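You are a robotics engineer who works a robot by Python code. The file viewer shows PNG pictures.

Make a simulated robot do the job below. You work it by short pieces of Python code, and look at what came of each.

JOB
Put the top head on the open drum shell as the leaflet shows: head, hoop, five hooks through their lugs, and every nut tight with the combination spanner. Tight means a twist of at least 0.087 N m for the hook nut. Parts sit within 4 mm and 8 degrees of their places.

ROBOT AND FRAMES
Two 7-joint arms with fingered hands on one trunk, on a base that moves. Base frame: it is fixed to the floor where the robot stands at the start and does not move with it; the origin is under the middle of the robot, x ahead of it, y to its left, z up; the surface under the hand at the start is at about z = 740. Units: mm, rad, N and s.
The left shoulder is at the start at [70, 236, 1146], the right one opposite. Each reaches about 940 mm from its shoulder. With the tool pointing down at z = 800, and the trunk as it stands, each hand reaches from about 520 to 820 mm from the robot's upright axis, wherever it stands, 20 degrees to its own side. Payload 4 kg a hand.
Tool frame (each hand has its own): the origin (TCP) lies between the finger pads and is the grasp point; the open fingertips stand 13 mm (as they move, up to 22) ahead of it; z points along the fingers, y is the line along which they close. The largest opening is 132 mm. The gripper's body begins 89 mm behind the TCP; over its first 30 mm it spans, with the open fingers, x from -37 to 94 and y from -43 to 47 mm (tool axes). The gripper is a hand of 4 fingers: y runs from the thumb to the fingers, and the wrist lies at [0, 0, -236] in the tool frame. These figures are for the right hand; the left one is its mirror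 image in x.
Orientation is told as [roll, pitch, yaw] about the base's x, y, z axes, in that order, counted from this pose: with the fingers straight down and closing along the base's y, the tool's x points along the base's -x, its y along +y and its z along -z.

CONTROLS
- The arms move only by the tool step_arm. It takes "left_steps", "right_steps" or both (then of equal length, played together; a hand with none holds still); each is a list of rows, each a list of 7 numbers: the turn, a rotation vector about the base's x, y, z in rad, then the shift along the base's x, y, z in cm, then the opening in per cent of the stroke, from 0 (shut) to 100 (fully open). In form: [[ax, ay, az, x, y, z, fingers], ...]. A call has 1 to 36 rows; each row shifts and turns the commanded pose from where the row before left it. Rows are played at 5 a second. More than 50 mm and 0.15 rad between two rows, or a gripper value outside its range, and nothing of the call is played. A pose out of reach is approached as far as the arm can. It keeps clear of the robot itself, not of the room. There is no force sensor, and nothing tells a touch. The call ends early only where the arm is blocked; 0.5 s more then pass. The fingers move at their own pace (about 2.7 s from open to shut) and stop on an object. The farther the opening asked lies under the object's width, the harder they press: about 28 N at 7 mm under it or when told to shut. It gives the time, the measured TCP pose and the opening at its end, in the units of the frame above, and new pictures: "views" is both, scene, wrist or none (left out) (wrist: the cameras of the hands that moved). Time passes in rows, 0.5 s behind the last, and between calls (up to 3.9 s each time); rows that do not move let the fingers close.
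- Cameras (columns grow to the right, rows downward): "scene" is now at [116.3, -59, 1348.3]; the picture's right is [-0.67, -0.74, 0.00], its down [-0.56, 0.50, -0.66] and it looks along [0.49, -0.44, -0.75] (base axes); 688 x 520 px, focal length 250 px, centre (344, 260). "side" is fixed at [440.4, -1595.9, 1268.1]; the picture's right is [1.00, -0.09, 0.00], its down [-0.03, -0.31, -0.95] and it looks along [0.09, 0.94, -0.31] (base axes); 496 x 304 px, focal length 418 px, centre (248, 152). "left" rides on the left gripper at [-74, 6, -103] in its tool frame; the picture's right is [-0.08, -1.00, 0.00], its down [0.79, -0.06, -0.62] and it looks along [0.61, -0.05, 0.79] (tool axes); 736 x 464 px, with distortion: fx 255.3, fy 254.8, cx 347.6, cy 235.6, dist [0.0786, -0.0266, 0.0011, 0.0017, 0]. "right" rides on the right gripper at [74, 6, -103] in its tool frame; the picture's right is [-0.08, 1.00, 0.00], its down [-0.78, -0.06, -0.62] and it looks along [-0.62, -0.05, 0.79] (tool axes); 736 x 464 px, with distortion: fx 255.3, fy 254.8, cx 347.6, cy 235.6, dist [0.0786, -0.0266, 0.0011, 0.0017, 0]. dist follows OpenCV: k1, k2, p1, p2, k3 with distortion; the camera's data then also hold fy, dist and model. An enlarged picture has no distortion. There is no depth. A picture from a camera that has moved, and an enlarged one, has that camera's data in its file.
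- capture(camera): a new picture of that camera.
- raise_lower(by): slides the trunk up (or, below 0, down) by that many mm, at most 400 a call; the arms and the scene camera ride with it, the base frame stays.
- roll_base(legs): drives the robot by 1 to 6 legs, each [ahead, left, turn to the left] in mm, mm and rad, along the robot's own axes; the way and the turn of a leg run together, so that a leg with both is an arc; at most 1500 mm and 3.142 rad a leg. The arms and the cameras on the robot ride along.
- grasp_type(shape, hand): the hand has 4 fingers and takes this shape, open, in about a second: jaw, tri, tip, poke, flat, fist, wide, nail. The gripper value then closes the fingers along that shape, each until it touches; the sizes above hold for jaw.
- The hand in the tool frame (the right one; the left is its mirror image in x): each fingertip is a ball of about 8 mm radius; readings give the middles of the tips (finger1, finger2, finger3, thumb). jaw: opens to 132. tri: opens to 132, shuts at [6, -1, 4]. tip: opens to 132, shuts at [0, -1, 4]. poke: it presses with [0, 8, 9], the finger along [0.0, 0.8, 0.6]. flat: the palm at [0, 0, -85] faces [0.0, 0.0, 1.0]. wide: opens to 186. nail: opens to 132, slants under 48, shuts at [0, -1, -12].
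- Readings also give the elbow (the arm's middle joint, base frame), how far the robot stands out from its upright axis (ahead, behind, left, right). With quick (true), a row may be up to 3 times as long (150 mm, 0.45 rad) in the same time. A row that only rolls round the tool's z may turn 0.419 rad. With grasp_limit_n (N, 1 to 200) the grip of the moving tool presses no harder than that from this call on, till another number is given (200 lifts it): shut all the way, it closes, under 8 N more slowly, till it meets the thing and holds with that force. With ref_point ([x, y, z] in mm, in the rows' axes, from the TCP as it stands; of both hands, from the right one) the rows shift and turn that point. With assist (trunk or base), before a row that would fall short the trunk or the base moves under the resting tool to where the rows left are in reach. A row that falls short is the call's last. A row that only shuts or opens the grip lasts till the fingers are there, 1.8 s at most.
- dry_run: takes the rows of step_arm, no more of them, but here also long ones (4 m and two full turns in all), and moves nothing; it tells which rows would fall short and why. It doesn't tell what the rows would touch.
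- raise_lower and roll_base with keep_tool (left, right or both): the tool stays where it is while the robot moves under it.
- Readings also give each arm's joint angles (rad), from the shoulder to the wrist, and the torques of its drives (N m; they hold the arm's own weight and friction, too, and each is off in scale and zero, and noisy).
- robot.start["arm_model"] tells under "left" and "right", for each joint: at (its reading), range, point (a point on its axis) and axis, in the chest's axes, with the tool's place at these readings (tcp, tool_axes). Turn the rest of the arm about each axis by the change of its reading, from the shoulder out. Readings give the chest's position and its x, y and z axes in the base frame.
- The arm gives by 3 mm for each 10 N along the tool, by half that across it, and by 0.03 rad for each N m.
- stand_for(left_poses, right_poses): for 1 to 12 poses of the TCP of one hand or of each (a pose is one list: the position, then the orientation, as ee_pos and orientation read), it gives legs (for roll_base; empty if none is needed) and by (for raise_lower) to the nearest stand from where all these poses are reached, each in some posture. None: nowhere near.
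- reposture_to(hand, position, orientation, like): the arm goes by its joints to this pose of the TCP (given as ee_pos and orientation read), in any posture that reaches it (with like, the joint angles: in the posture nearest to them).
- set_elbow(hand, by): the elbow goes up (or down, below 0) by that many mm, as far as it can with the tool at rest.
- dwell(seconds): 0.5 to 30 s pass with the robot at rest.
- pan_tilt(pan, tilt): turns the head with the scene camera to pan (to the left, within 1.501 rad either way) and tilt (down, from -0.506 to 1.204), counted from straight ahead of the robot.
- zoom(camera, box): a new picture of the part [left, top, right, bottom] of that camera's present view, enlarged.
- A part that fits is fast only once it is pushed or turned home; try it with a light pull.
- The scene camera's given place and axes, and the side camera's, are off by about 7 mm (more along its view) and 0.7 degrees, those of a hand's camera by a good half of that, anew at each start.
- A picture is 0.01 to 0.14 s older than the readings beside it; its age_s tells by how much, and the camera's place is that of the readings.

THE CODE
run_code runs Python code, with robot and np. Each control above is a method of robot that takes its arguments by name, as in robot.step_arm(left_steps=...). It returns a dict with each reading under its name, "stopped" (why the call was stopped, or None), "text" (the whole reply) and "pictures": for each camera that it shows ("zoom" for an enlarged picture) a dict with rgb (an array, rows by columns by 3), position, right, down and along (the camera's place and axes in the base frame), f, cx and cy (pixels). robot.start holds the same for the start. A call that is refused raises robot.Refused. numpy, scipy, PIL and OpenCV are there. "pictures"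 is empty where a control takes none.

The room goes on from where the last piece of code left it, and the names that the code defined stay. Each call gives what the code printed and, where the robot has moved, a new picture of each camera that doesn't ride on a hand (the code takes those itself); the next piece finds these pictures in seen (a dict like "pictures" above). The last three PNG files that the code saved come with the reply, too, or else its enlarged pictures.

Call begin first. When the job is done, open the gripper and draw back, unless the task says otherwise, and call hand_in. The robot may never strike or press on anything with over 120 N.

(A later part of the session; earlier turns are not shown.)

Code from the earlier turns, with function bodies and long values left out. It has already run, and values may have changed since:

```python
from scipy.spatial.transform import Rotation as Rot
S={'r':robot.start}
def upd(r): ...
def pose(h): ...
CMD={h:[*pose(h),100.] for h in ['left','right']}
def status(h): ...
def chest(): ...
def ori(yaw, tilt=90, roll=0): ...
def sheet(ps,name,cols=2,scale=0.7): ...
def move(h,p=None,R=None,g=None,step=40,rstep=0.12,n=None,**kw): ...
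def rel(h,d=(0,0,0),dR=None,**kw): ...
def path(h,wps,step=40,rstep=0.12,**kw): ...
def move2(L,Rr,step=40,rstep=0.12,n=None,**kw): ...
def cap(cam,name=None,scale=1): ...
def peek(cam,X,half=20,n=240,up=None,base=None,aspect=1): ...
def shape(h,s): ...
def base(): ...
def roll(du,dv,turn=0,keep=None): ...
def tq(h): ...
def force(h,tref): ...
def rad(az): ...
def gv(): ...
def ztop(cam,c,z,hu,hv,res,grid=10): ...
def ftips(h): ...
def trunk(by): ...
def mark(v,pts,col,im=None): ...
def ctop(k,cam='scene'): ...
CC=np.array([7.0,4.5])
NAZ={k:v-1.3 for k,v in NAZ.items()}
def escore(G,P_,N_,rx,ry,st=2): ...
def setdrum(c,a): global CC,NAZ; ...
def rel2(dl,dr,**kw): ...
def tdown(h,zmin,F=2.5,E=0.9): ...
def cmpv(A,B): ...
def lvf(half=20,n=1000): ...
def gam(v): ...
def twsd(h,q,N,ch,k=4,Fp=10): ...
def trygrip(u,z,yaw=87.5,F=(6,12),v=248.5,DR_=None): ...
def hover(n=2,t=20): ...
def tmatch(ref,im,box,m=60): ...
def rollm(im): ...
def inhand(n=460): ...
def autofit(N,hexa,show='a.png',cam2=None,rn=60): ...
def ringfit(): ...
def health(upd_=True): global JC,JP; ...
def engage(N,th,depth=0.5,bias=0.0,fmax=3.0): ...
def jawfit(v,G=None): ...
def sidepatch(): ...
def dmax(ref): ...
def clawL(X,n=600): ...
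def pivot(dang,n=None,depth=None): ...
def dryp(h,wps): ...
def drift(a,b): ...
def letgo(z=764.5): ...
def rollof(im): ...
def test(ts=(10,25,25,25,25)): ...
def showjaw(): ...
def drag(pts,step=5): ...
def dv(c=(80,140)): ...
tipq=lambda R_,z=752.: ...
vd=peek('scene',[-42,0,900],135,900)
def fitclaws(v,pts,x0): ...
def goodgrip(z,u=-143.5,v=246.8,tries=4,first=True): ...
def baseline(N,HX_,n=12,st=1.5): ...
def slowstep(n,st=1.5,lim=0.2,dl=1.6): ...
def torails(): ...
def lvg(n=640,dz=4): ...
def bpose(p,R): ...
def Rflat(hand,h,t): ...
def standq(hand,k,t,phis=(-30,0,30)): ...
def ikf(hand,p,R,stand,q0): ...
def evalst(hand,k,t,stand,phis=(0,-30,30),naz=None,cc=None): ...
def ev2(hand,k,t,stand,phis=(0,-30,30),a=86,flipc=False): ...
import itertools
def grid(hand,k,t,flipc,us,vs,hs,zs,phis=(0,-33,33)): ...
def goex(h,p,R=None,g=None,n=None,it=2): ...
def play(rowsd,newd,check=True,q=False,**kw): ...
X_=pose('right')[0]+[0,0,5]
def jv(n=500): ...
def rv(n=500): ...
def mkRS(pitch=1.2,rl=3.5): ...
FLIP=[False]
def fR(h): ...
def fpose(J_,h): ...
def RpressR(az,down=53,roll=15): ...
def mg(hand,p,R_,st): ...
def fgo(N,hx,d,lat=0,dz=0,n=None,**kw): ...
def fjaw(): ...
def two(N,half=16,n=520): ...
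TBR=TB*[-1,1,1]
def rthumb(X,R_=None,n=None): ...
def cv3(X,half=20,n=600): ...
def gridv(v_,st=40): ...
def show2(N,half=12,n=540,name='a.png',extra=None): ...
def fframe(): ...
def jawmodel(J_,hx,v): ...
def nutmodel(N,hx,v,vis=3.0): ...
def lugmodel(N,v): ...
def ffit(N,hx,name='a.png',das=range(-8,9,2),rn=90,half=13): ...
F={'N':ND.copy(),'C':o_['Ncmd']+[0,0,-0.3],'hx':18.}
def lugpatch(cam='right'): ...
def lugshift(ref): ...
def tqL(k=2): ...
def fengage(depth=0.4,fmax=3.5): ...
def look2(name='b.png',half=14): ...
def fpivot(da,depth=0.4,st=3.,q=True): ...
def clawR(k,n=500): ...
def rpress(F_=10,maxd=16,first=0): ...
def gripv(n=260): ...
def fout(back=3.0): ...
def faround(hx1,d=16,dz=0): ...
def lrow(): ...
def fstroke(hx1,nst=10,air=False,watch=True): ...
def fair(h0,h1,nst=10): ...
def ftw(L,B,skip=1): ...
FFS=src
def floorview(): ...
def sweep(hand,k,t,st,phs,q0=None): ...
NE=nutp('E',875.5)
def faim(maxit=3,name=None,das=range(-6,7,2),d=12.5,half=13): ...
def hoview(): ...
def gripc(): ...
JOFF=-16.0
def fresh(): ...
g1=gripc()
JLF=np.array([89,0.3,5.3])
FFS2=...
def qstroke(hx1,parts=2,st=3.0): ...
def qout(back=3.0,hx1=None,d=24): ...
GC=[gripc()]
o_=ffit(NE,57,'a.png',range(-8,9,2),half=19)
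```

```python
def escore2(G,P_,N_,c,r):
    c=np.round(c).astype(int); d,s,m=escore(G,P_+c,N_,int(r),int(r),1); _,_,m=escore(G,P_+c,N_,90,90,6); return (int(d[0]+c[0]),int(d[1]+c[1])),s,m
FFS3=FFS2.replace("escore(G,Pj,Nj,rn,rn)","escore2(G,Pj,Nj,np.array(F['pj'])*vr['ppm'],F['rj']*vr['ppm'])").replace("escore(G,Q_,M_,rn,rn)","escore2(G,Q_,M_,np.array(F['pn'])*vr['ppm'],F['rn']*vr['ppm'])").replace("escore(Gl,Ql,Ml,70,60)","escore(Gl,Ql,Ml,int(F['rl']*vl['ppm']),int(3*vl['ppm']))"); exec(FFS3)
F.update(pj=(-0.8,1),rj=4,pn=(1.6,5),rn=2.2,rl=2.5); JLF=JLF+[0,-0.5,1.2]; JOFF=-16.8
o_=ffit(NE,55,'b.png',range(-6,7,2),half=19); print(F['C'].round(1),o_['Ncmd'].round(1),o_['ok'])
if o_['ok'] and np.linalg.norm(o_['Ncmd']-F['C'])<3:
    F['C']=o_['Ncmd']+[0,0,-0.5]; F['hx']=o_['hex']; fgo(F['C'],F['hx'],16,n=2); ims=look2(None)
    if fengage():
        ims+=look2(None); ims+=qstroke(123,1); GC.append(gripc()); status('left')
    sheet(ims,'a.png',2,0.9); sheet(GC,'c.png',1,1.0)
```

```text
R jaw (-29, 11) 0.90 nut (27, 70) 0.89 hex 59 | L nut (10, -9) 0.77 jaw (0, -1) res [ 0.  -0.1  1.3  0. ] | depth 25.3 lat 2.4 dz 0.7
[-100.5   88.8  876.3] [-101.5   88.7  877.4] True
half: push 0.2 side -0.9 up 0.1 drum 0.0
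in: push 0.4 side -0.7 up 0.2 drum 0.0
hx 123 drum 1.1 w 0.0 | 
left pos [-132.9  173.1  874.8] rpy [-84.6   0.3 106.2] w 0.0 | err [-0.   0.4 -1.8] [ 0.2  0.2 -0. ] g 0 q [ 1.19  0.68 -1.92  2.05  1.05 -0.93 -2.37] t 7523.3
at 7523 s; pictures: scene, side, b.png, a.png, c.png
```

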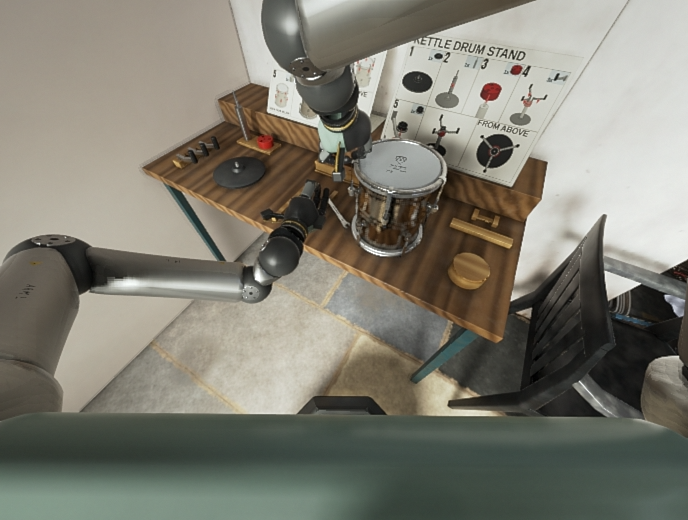

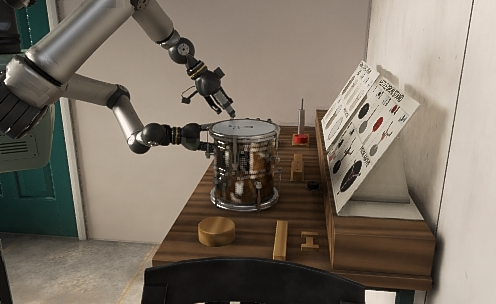

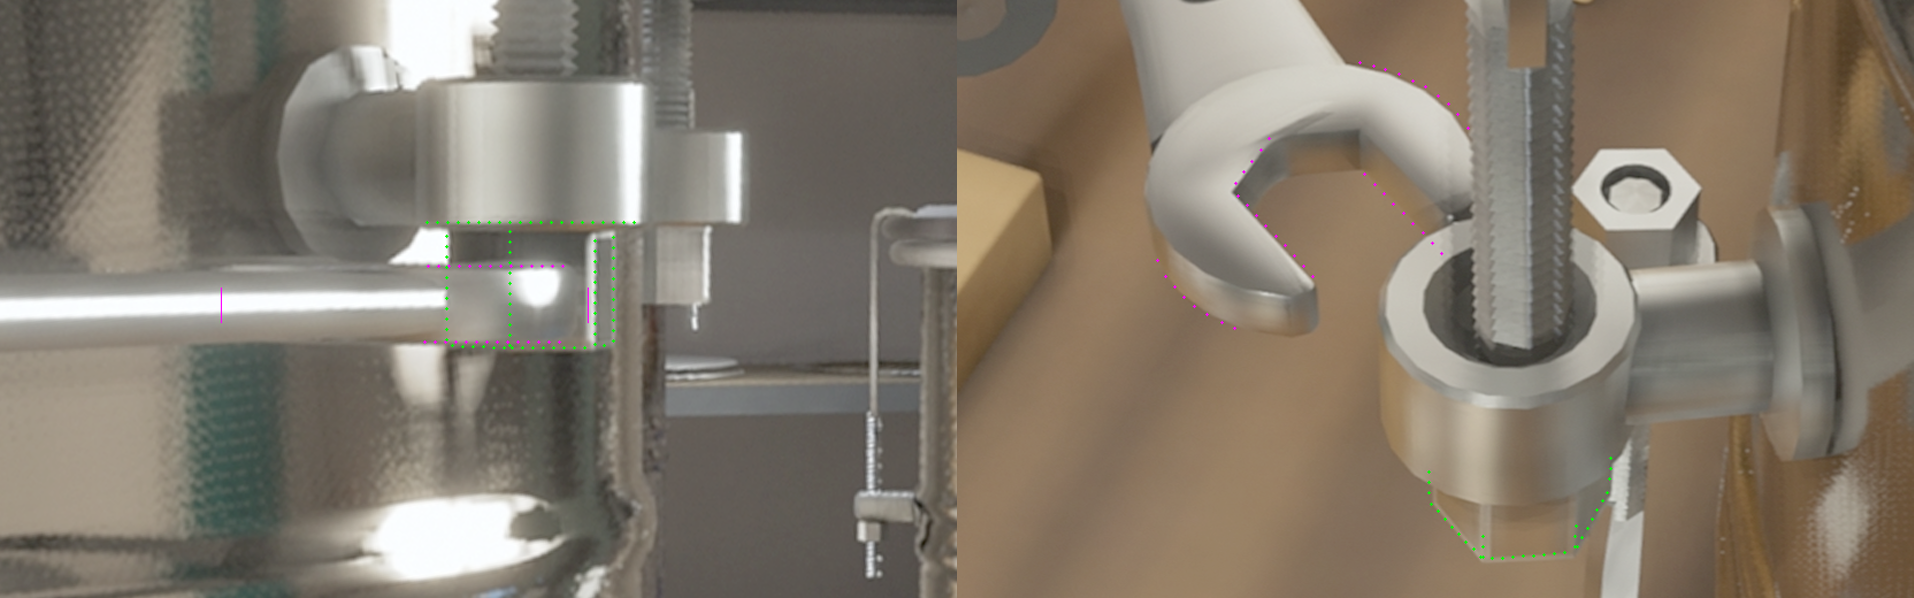

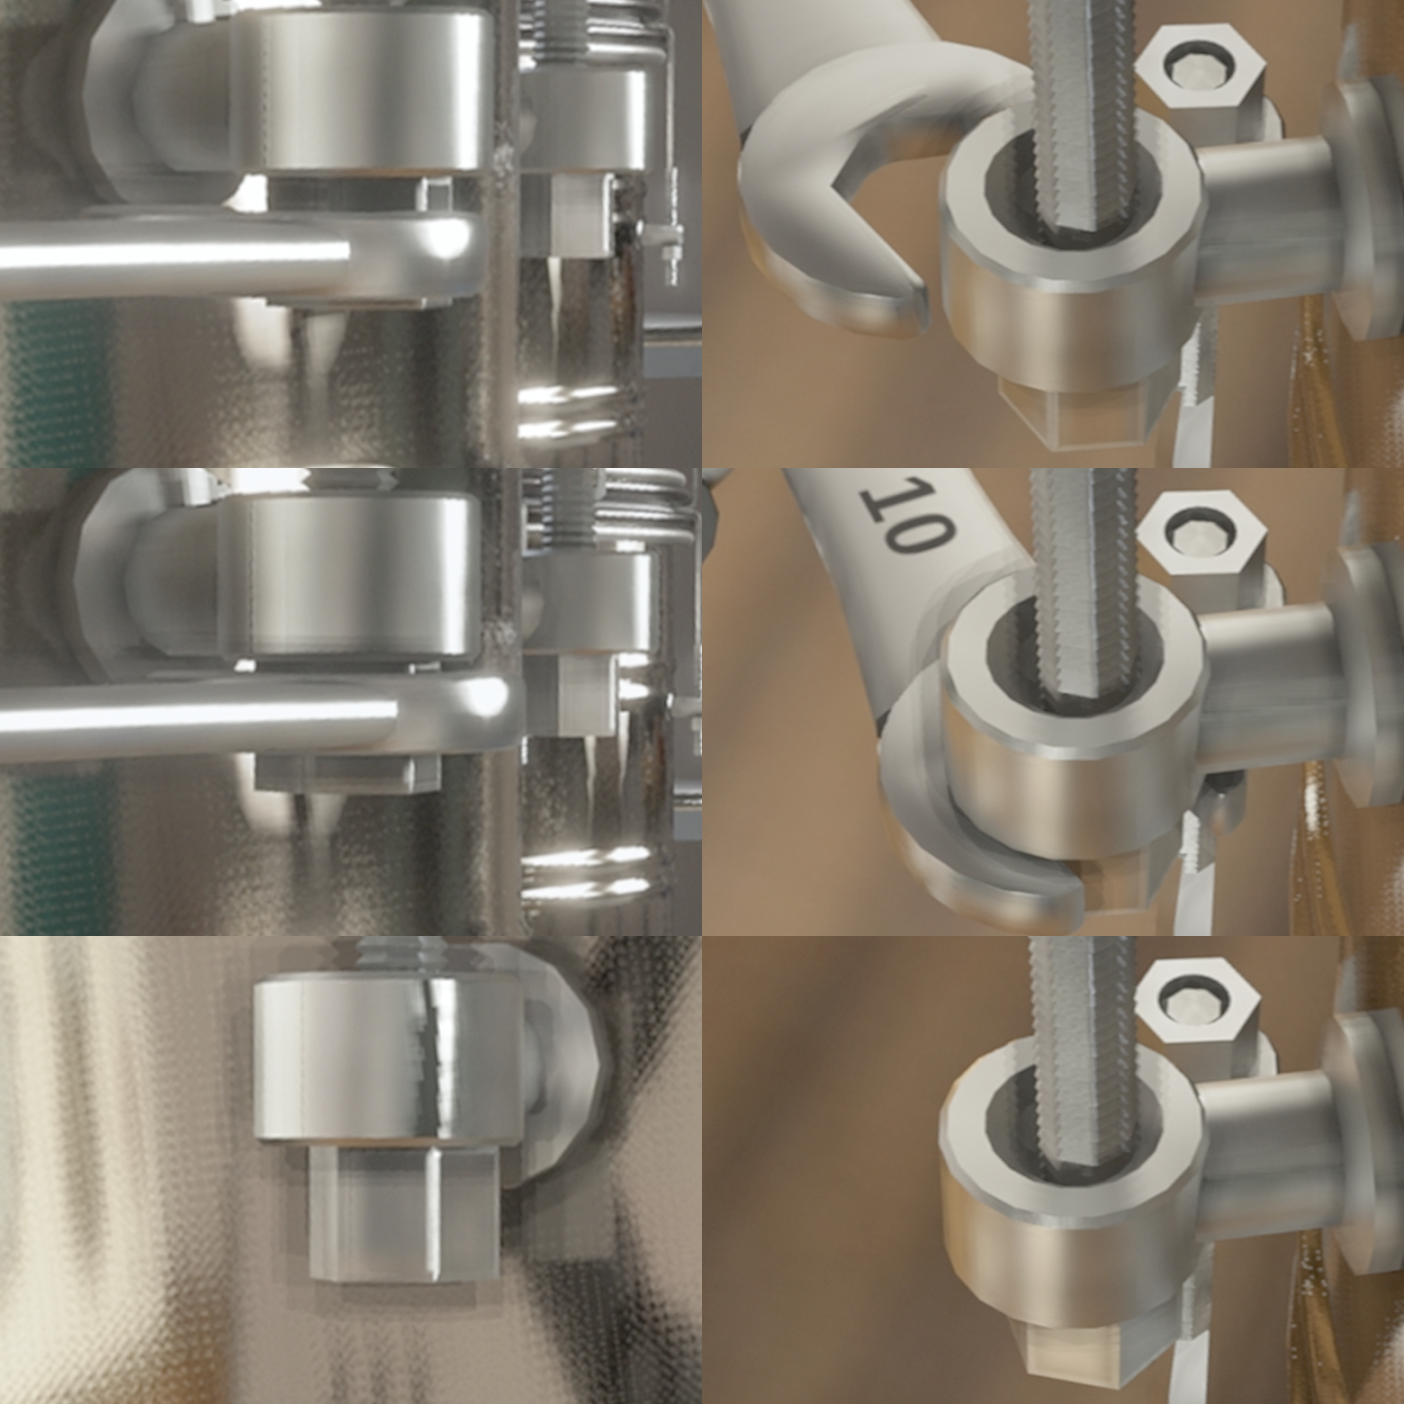

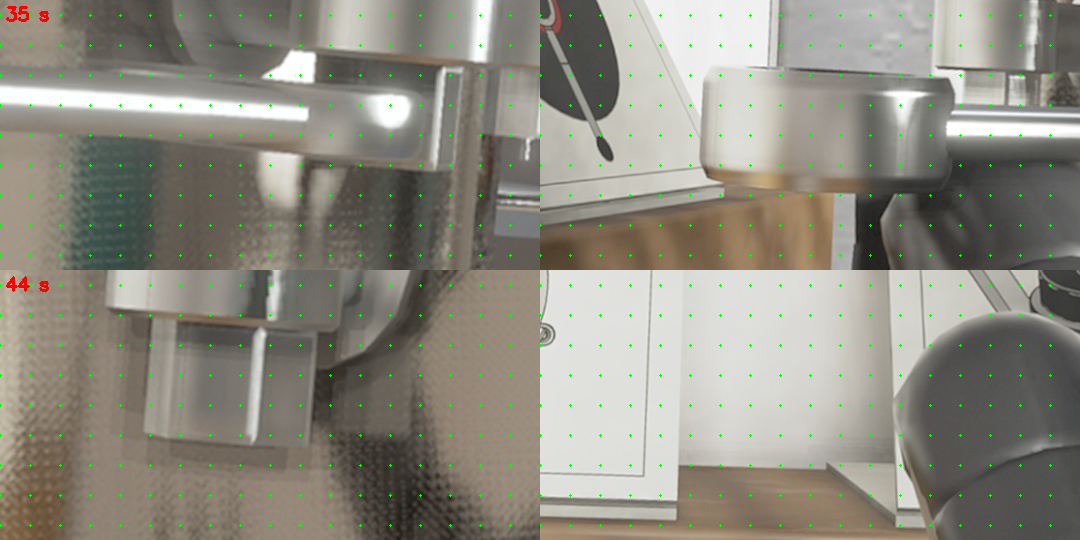

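```python
rel('right',[0,0,16],n=3,q=True); cE=clawR('E',400); rel('right',[0,0,40],q=True); cE2=ctop('E','right')
rel('left',rad(106)*60,g=25,q=True)
path('right',[([-140,60,1060],ori(40,90,0),None,None),([-150,-260,1040],ori(90,90,0),None,None)],rstep=0.15,q=True)
path('left',[([-150,300,950],Rot.from_rotvec(Rot.from_matrix(CMD['left'][1]@ori(80,90,0).T).as_rotvec()/2).as_matrix()@ori(80,90,0),None,None),([-200,170,1020],ori(70,90,0),None,None)],rstep=0.15,q=True)
roll(0,0,-20); b0=base()[0]; roll(-589-b0[0],45-b0[1]); trunk(1150-chest()[0][2])
shape('left','nail'); shape('right','nail')
move2(([-60,230,1000],ori(60,90,0),14),(None,None,16),q=True); rel('left',n=3,q=True)
move('left',[-110,200,860])
t1=ztop('left',(-100,150),742,110,100,0.25); sheet([gam(t1)],'b.png',1,1); sheet([cap('left')],'c.png',1,1.5); sheet([cE,cE2[80:480,80:480]],'a.png',2,1)
```

```text
base (array([-656.308, -206.708]), np.float64(9.711634627467454))
left pos [ -97.9   -9.4 1019. ] rpy [ 0.4  0.  49.9] w 32.5 | err [0. 0. 0.] [0. 0. 0.] g 25 q [ 2.39  0.13 -2.25  1.32 -1.3   0.91 -1.41] t 7535.1
right pos [-201.6 -431.3 1039.4] rpy [ 0.2  0.  69.9] w 0.0 | err [0. 0. 0.] [0. 0. 0.] g 100 q [ 2.93  0.74 -2.49  2.08 -1.35  0.84 -0.08] t 7535.1
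base (array([-588.693,   43.092]), np.float64(9.654338847954373))
left pos [ -29.5  240.6 1018.6] rpy [ 0.4 -0.1 49.9] w 32.5 | err [0. 0. 0.] [0. 0. 0.] g 25 q [ 2.39  0.13 -2.25  1.32 -1.3   0.91 -1.41] t 7537.4
right pos [-133.4 -180.6 1039.1] rpy [ 0.2  0.1 69.9] w 0.0 | err [0. 0. 0.] [0. 0. 0.] g 100 q [ 2.93  0.74 -2.49  2.08 -1.35  0.84 -0.08] t 7537.4
left pos [ -28.9  239.4 1081.1] rpy [ 0.4 -0.1 49.9] w 32.5 | err [0. 0. 0.] [0. 0. 0.] g 25 q [ 2.39  0.13 -2.25  1.32 -1.3   0.91 -1.41] t 7538.8
right pos [-134.4 -181.5 1101.2] rpy [ 0.2  0.  69.9] w 0.0 | err [0. 0. 0.] [0. 0. 0.] g 100 q [ 2.93  0.74 -2.49  2.08 -1.35  0.84 -0.08] t 7538.8
chest [-585.094   45.755 1151.6  ]
left pos [-111.7  201.7  860.3] rpy [-0.1  0.2 59.8] w 18.1 | err [-1.7  1.7  0.3] [-0.2 -0.  -0.2] g 14 q [ 2.03  0.31 -2.1   1.85 -1.08  0.32 -0.76] t 7545.1
at 7545 s; pictures: scene, side, b.png, c.png, a.png
```

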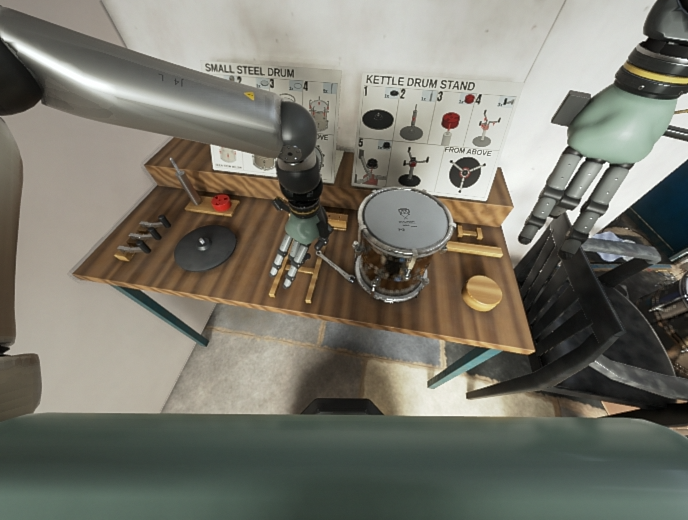

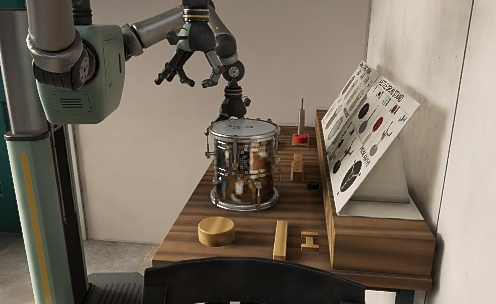

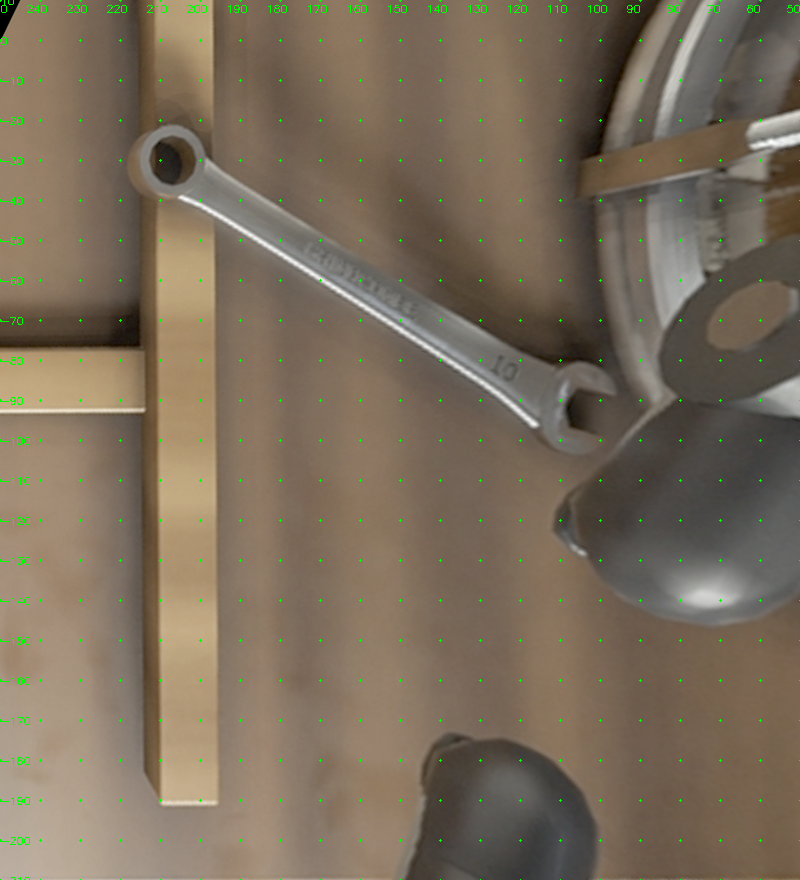

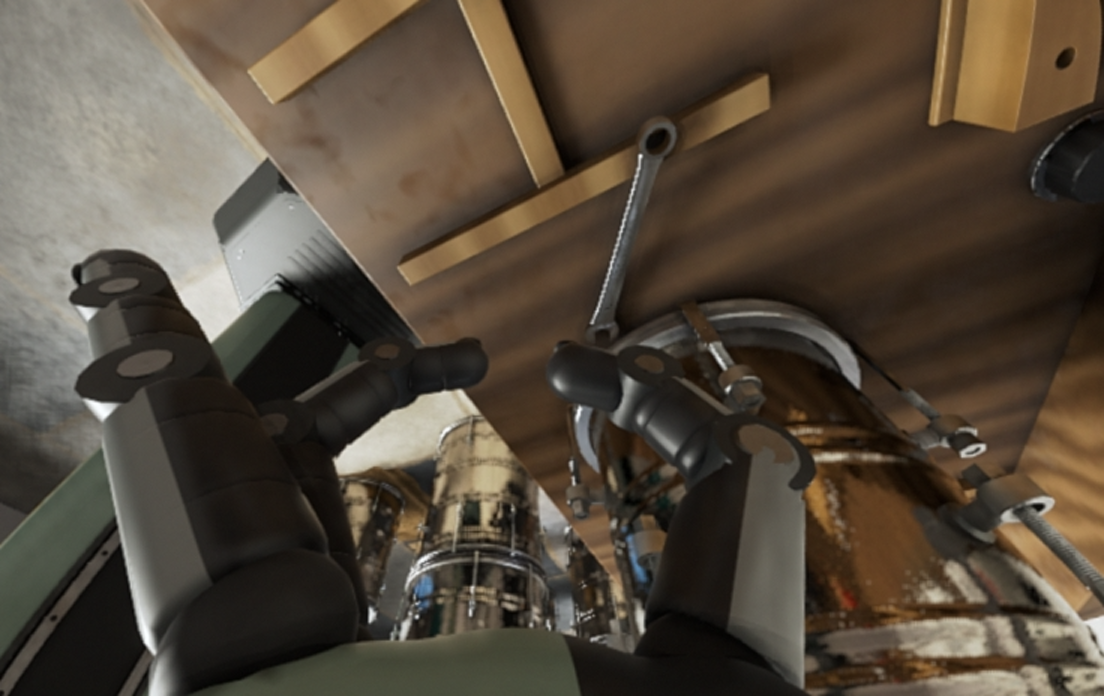

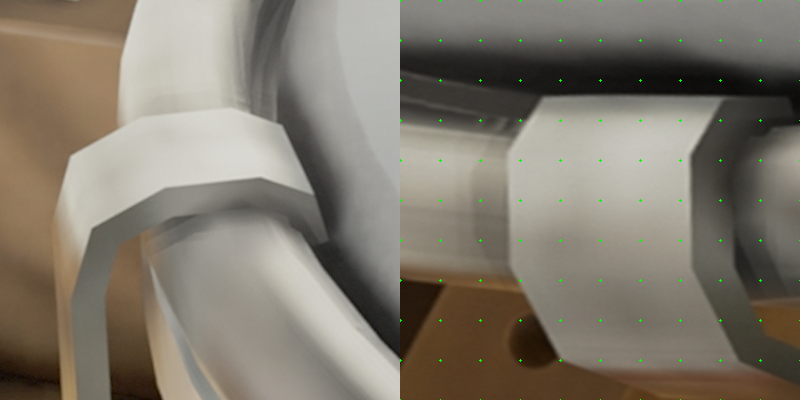

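```python
rel('left',[0,120,60],q=True); shape('right','poke'); RPP=RpressR(10,52,10)
wp=[([-190,-120,1020],ori(40,90,0)),([-240,0,900],RPP),(np.array([-180,20,756])-RPP@TBR,RPP),(np.array([-101,45,756])-RPP@TBR,RPP)]
print(dryp('right',wp))
path('right',[(*w_,None,None) for w_ in wp[:2]]+[(np.array([-185,20,790])-RPP@TBR,RPP,None,None),(np.array([-172,20,757])-RPP@TBR,RPP,None,3)],rstep=0.15)
print(ftips('right').round(1)); X_=np.array([-155,20,752.])
sheet([gam(peek('side',X_,45,600)),gam(peek('left',X_,45,600)),gam(peek('right',X_,45,600))],'a.png',3,1)
vd=peek('scene',[-45,1,900],135,900); sheet([mark(vd,[np.r_[CC,964.4]+rad(NAZ[k])*99 for k in 'ABCDE'],(255,0,0))],'b.png',1,1)
```

```text
right hand would fall short: row 6, 7, 8, 9, 10 (row 6: joint 4 at its end (1 is at the shoulder); short by 25.0 mm and 0.105 rad; another posture of the arm reaches the last pose; with assist the robot looks for a place from which the rows are in reach)
Traceback (most recent call last):
  File "code781", line 4, in <module>
    path('right',[(*w_,None,None) for w_ in wp[:2]]+[(np.array([-185,20,790])-RPP@TBR,RPP,None,None),(np.array([-172,20,757])-RPP@TBR,RPP,None,3)],rstep=0.15)
    ~~~~^^^^^^^^^^^^^^^^^^^^^^^^^^^^^^^^^^^^^^^^^^^^^^^^^^^^^^^^^^^^^^^^^^^^^^^^^^^^^^^^^^^^^^^^^^^^^^^^^^^^^^^^^^^^^^^^^^^^^^^^^^^^^^^^^^^^^^^^^^^^^^^^^^^^^^
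  File "code15", line 33, in path
    return play({h:rows},{h:st},**kw)
  File "code741", line 10, in play
    raise Trouble('dry: '+d['text'][:500])
Trouble: dry: right hand would fall short: row 6, 7, 8, 9 (row 6: joint 4, 5 at its end (1 is at the shoulder); short by 36.0 mm and 0.157 rad; another posture of the arm reaches the last pose; with assist the robot looks for a place from which the rows are in reach)
right fingertips at the last pose, as now bent (base frame): [[388.0, -385.0, 771.0], [407.0, -380.0, 783.0], [424.0, -378.0, 798.0], [428.0, -389.0, 757.0]]
at 7548 s; pictures: scene, side
```

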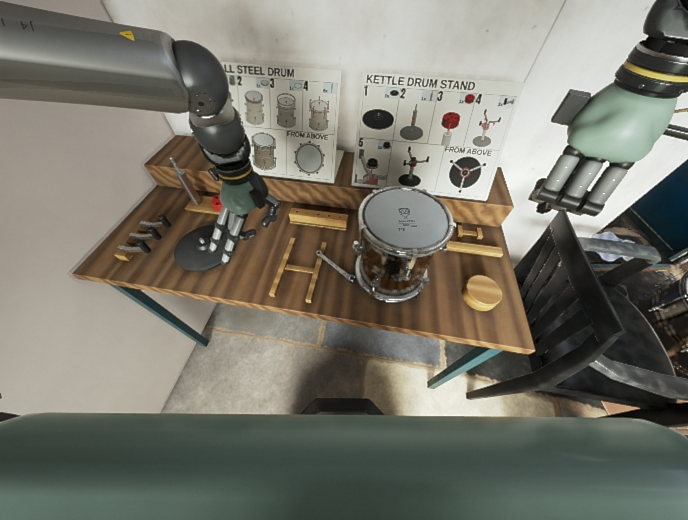

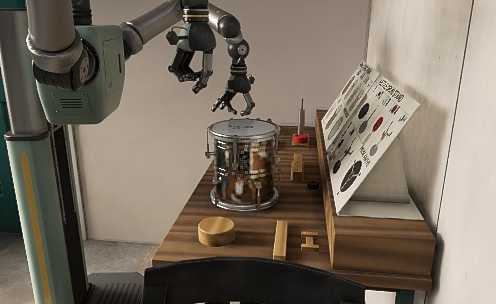

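```python
rel('left',[80,0,0],q=True); roll(-80,0)
wp=[([-200,-130,1020],ori(40,90,0)),([-215,0,880],RPP),(np.array([-180,20,756])-RPP@TBR,RPP),(np.array([-101,45,756])-RPP@TBR,RPP)]
print(dryp('right',wp))
path('right',[(*w_,None,None) for w_ in wp[:2]]+[(np.array([-185,20,790])-RPP@TBR,RPP,None,None),(np.array([-172,20,757])-RPP@TBR,RPP,None,3)],rstep=0.15)
print(ftips('right').round(1)); X_=np.array([-155,20,752.])
sheet([gam(peek('side',X_,45,600)),gam(peek('left',X_,45,600)),gam(peek('right',X_,45,600))],'a.png',3,1)
vd=peek('scene',[-45,1,900],135,900); sheet([mark(vd,[np.r_[CC,964.4]+rad(NAZ[k])*99 for k in 'ABCDE'],(255,0,0))],'b.png',1,1)
```

```text
base (array([-669.319,   48.147]), np.float64(9.425155729902043))
left pos [-112.3  321.4  919. ] rpy [-0.3  0.  59.8] w 18.1 | err [0. 0. 0.] [0. 0. 0.] g 14 q [ 2.13  0.39 -2.26  1.53 -1.14  0.53 -1.18] t 7551.0
right pos [-212.3 -179.5 1102. ] rpy [ 0.2  0.  69.9] w 0.0 | err [0. 0. 0.] [0. 0. 0.] g 100 q [ 2.93  0.74 -2.49  2.07 -1.35  0.84 -0.08] t 7551.0
right hand would fall short: row 9, 10 (row 9: joint 4, 5 at its end (1 is at the shoulder); short by 32.0 mm and 0.122 rad; another posture of the arm reaches the last pose; with assist the robot looks for a place from which the rows are in reach)
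Traceback (most recent call last):
  File "code782", line 4, in <module>
    path('right',[(*w_,None,None) for w_ in wp[:2]]+[(np.array([-185,20,790])-RPP@TBR,RPP,None,None),(np.array([-172,20,757])-RPP@TBR,RPP,None,3)],rstep=0.15)
    ~~~~^^^^^^^^^^^^^^^^^^^^^^^^^^^^^^^^^^^^^^^^^^^^^^^^^^^^^^^^^^^^^^^^^^^^^^^^^^^^^^^^^^^^^^^^^^^^^^^^^^^^^^^^^^^^^^^^^^^^^^^^^^^^^^^^^^^^^^^^^^^^^^^^^^^^^^
  File "code15", line 33, in path
    return play({h:rows},{h:st},**kw)
  File "code741", line 10, in play
    raise Trouble('dry: '+d['text'][:500])
Trouble: dry: right hand would fall short: row 8, 9 (row 8: joint 4, 5 at its end (1 is at the shoulder); short by 27.0 mm and 0.105 rad; another posture of the arm reaches the last pose; with assist the robot looks for a place from which the rows are in reach)
right fingertips at the last pose, as now bent (base frame): [[383.0, -385.0, 771.0], [401.0, -382.0, 785.0], [419.0, -379.0, 799.0], [425.0, -394.0, 757.0]]
at 7551 s; pictures: scene, side
```

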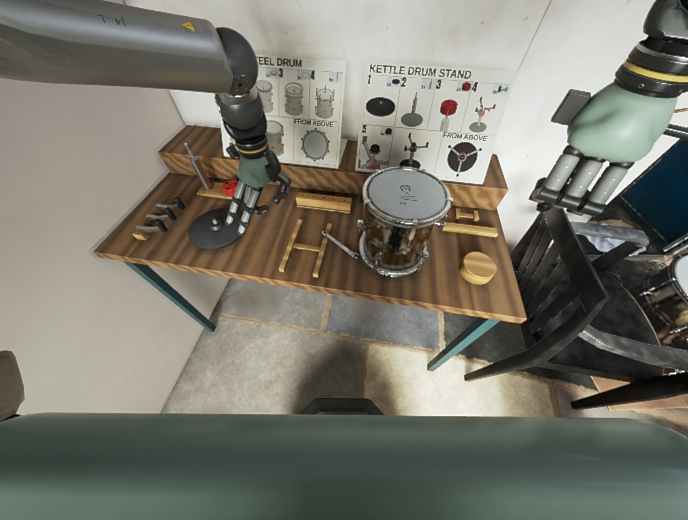

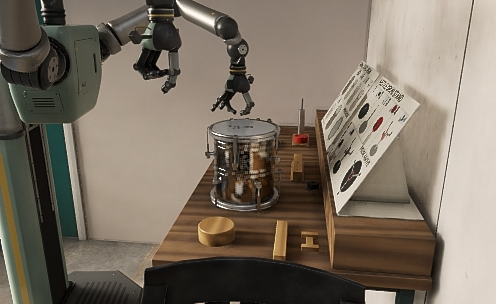

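```python
trunk(110)
wp=[([-200,-130,1020],ori(40,90,0)),([-215,-10,850],RpressR(10,65,10)),(np.array([-185,20,785])-RPP@TBR,RPP),(np.array([-172,20,757])-RPP@TBR,RPP),(np.array([-101,45,756])-RPP@TBR,RPP)]
print(dryp('right',wp))
path('right',[(*w_,None,None) for w_ in wp[:3]]+[(*wp[3],None,3)],rstep=0.15)
print(ftips('right').round(1)); X_=np.array([-155,20,752.])
sheet([gam(peek('side',X_,45,600)),gam(peek('left',X_,45,600)),gam(peek('right',X_,45,600))],'a.png',3,1)
vd=peek('scene',[-45,1,900],135,900); sheet([mark(vd,[np.r_[CC,964.4]+rad(NAZ[k])*99 for k in 'ABCDE'],(255,0,0))],'b.png',1,1)
```

```text
left pos [-109.7  320.1 1028.4] rpy [-0.2  0.  59.8] w 18.1 | err [0. 0. 0.] [0. 0. 0.] g 14 q [ 2.13  0.39 -2.26  1.53 -1.13  0.53 -1.18] t 7552.9
right pos [-211.6 -179.  1212.2] rpy [ 0.2  0.  69.9] w 0.0 | err [0. 0. 0.] [0. 0. 0.] g 100 q [ 2.93  0.74 -2.49  2.07 -1.35  0.84 -0.08] t 7552.9
chest [-663.916   45.581 1259.4  ]
every row is in reach
right pos [-176.9   15.8  759.9] rpy [ -7.9 -37.1  22.5] w 0.0 | err [-3.1 -0.8 -0.5] [-0.2  0.1 -0.2] g 100 q [ 1.4   0.4  -2.24  2.   -0.86 -1.1   1.28] t 7557.3
[[-216.7   15.1  771.4]
 [-200.5   22.6  784.9]
 [-183.5   29.9  798.7]
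 [-174.1   16.3  756.5]]
at 7557 s; pictures: scene, side, a.png, b.png
```

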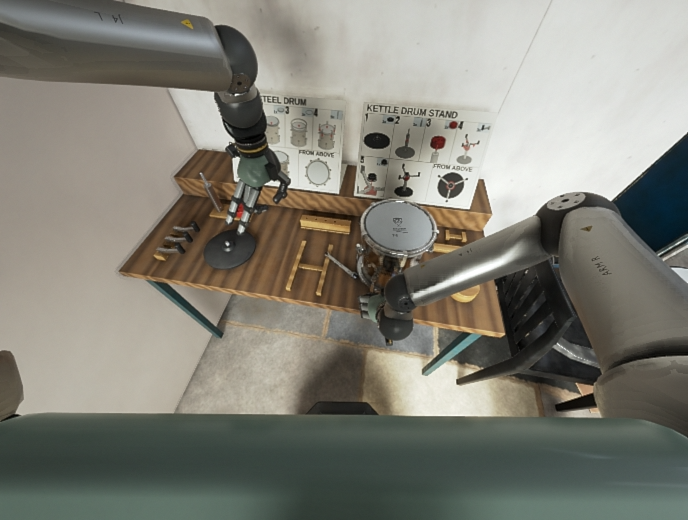

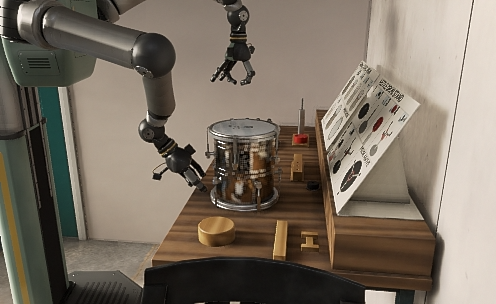

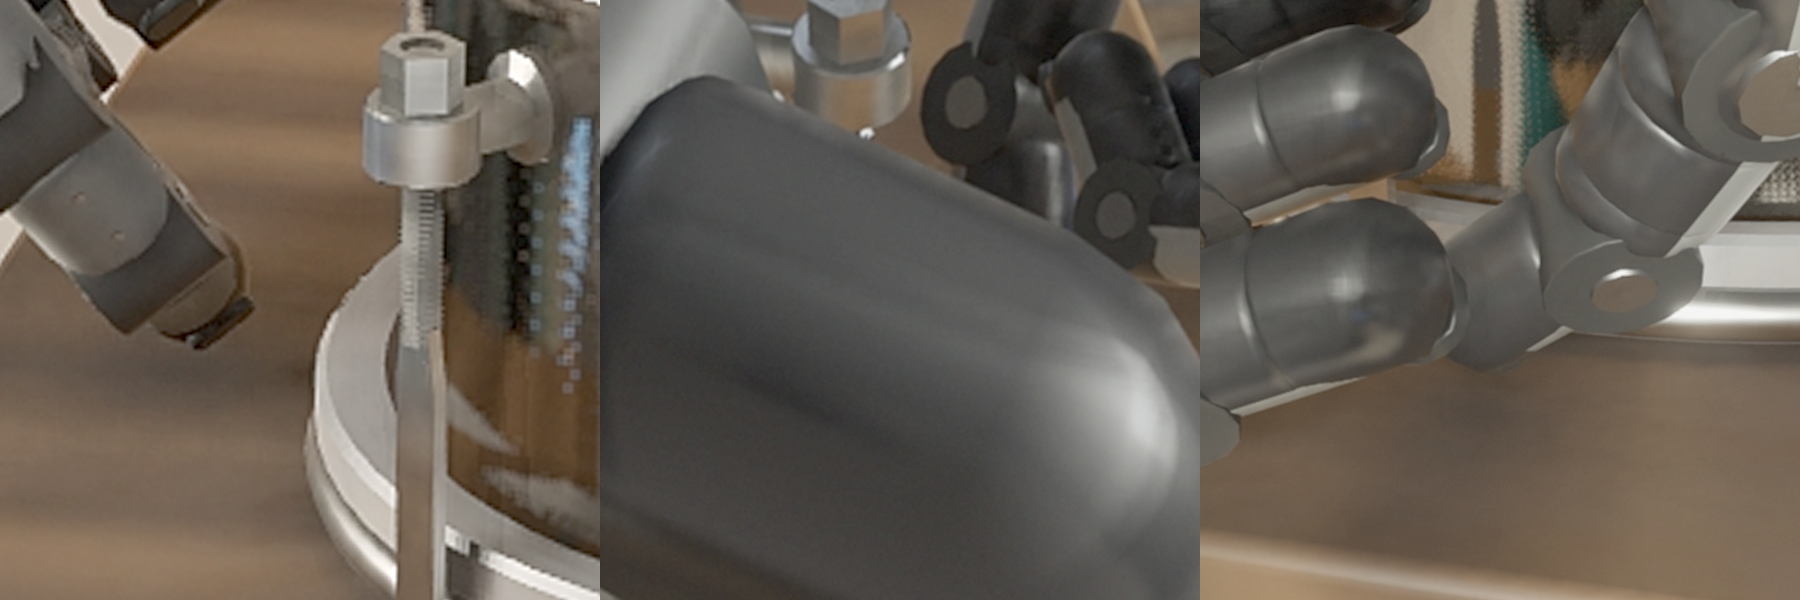

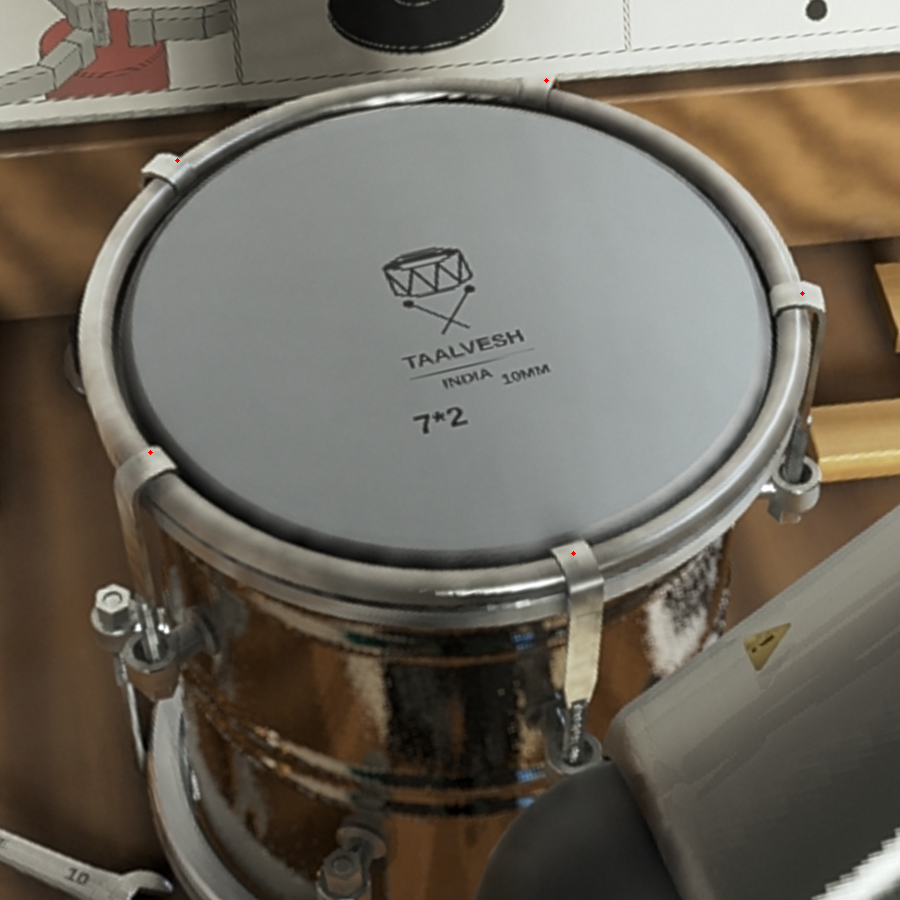

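```python
t1r=tq('right')
for X_ in ([-157,25,757],[-140,32,757],[-120,40,757]):
    rthumb(X_,n=6); print(ftips('right')[3].round(1),force('right',t1r).round(1))
def dview(c,a,name='b.png'):
    global vd
    vd=peek('scene',[c[0],c[1],900],135,900); sheet([mark(vd,[np.r_[c,964.4]+rad(a+72*i)*99 for i in range(5)],(255,0,0))],name,1,1)
dview((-10,1),184)
```

```text
[-158.    21.3  756.9] [ 0.3 -0.8 -0. ]
[-145.5   29.   757.2] [-4.  -1.4 -0.5]
[-125.6   38.8  758.6] [-4.5 -1.7  0.7]
at 7564 s; pictures: scene, side, b.png
```

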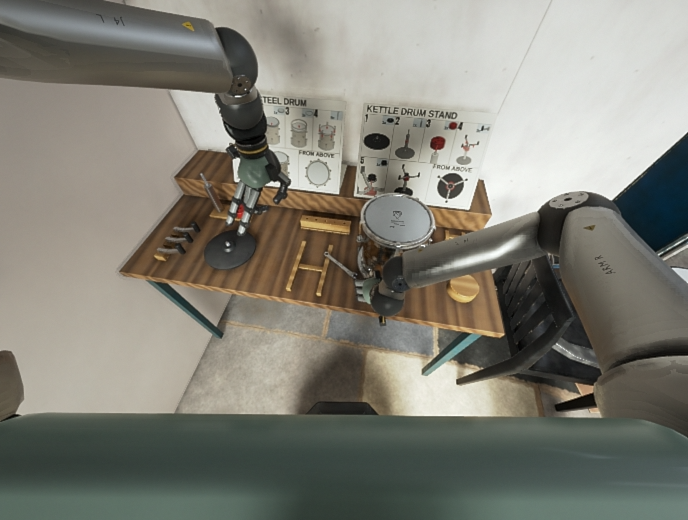

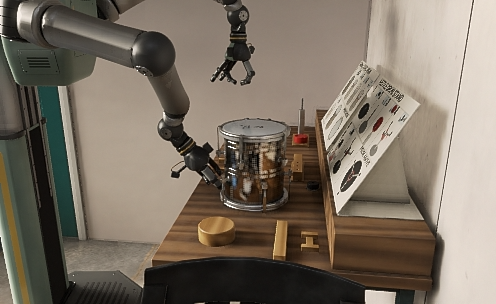

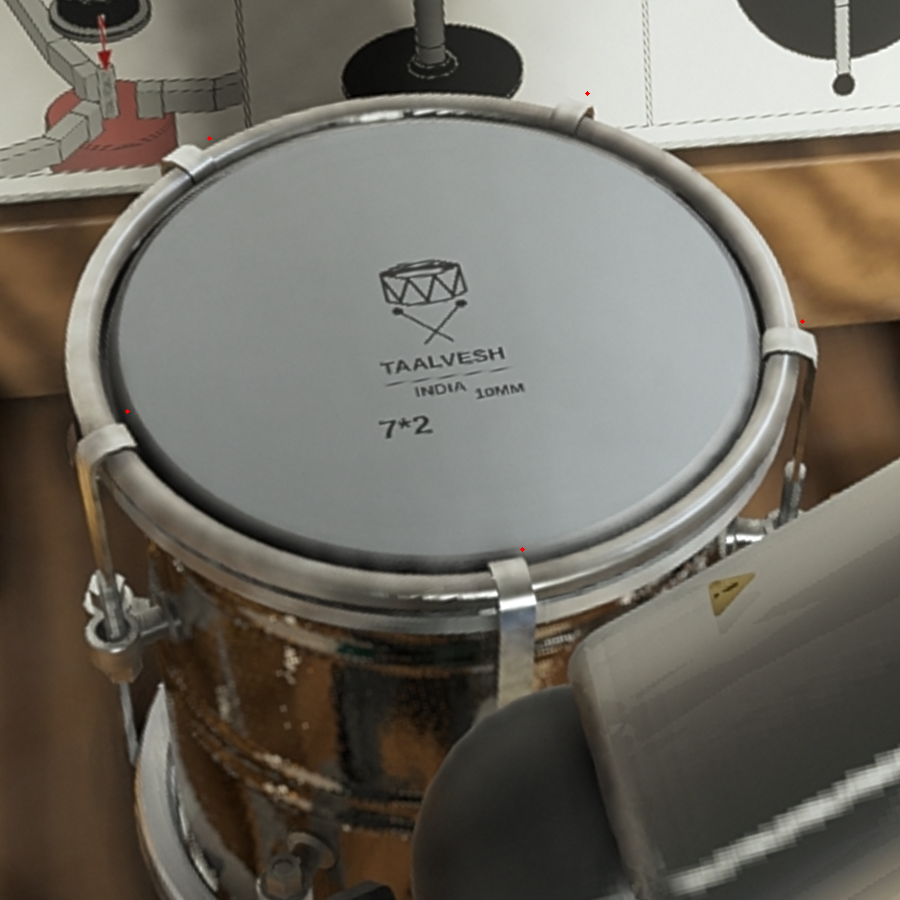

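```python
c_,a_=fitclaws(vd,[(511,570),(790,340),(575,108),(187,157),(106,438)],[-15,1,184]); c_=c_-[0,2.0]
dc=np.array([4,1.6])-c_; da=np.radians(180-a_); tip=ftips('right')[3][:2]; r_=tip-c_; dt=dc+da*np.array([-r_[1],r_[0]]); print(c_,a_,dc,dt)
rel('right',[dt[0],dt[1],0],n=8,q=True); print(force('right',t1r).round(1))
rel('right',[-25,0,3],n=3,q=True); path('right',[([-200,0,800],None,None,None),([-215,-10,870],RpressR(10,65,10),None,None),([-200,-130,1020],ori(40,90,0),None,None),([-190,-200,1080],ori(80,90,0),None,None)],rstep=0.15,q=True)
dview((4,3.6),180)
move('left',[-90,200,900],q=True); t1=ztop('left',(-60,150),750,80,90,0.25); sheet([gam(t1)],'a.png',1,1)
```

```text
[-17.7   6.3 184.5  99.5] [-1.2  0.4  0.3 -0.4  0.2  1.1  0.1 -0.6  0.6 -0.5]
[-17.657   4.301] 184.54819927043224 [21.657 -2.701] [24.392  5.871]
[-6.  -1.3  1. ]
at 7579 s; pictures: scene, side, b.png, a.png
```

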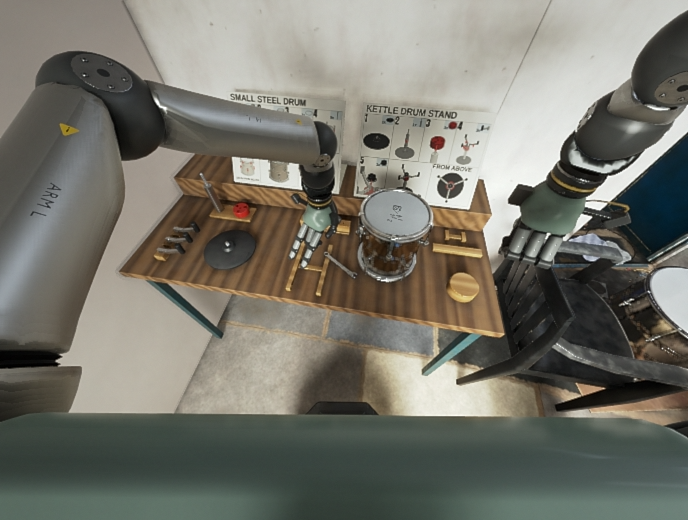

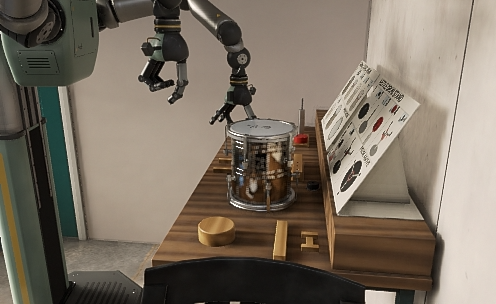

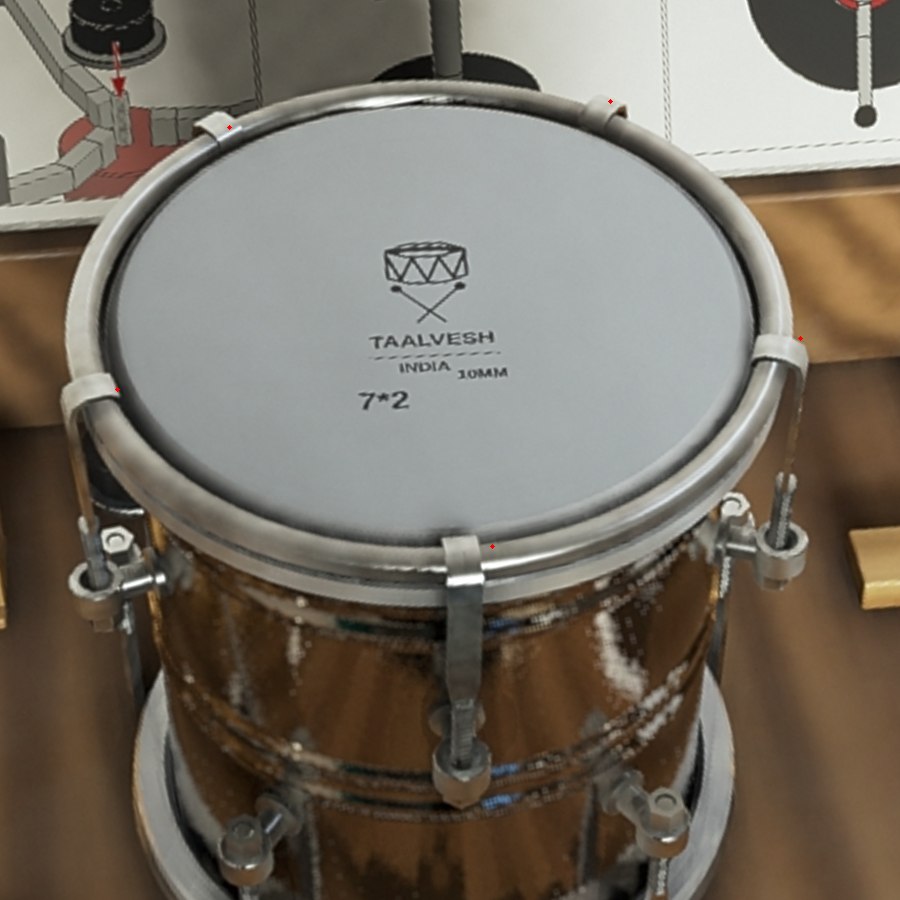

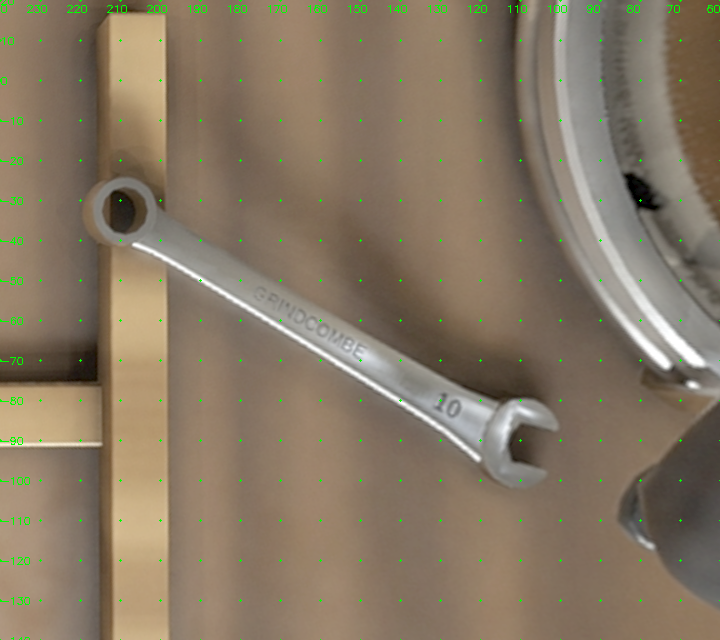

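```python
c_,a_=fitclaws(vd,[(463,547),(780,346),(605,105),(219,122),(90,386)],[4,4,178]); setdrum(c_-[0,2.0],a_)
CE=np.r_[CC,964.4]+rad(NAZ['E'])*99; CA=np.r_[CC,964.4]+rad(NAZ['A'])*99
o=[]
for st in itertools.product((-600,-650),(-110,-50,10),(12,20,28),(1120,)):
    m1=sweep('left','E',90,st,(-70,-50,-30,-15,0))[0]; m2=ev2('left','A',-90,st,(10,-15,40))[0]
    o.append((min(m1,m2),m1,float(m2),st,mg('right',[-143,257,752],ori(90,90,0),st)[0],mg('right',[-124,236,831],ori(205,90,0),st)[0]))
for x_ in sorted(o,reverse=True)[:7]: print(x_)
ref=sidepatch()
print(goex('left',[-62,165,800],ori(62.5,90,0))); OFFL=CMD['left'][0]-pose('left')[0]; t1_=tq('left')
for z_ in (778,760):
    move('left',np.array([-61.8,160,z_])+OFFL,n=2,q=True); f_=force('left',t1_); print(pose('left')[0].round(1),f_.round(1),dmax(ref)[0])
FL=ftips('left'); print(FL.round(1)); sheet([cap('left')],'c.png',1,1.5); sheet([gam(ztop('left',(-62,160),752,50,60,0.15))],'a.png',1,1)
```

```text
[  4.2   8.7 178.3  99.6] [-0.8  0.7 -0.  -0.5  0.5  0.5 -0.5  0.   0.8 -0.8]
[4.2 6.7] {'A': np.float64(178.3), 'B': np.float64(250.3), 'C': np.float64(322.3), 'D': np.float64(34.3), 'E': np.float64(106.3)}
(0.23, 0.23, 0.42, (-650, -110, 20, 1120), -9, -9)
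(0.2, 0.2, 0.53, (-650, -50, 28, 1120), 0.3, 0.37)
(0.17, 0.17, 0.38, (-600, -110, 28, 1120), 0.1, 0.19)
(0.13, 0.13, 0.48, (-650, -110, 28, 1120), 0.05, 0.15)
(0.1, 0.1, 0.33, (-650, -110, 12, 1120), -9, -9)
(0.05, 0.05, 0.28, (-600, -110, 20, 1120), -9, -9)
(0.04, 0.04, 0.51, (-650, 10, 28, 1120), 0.39, 0.4)
[-62.7 165.2 798.5]
[-61.1 159.6 778.8] [-0.7  0.   0.5] 0.0
[-60.5 160.  758. ] [-0.2 -0.6 -0.9] 0.0
[[-140.1  228.1  770.8]
 [ -75.2  167.3  768.8]
 [-162.2  186.7  770.5]
 [ -43.6  152.3  769.2]]
at 7584 s; pictures: scene, side, c.png, a.png
```

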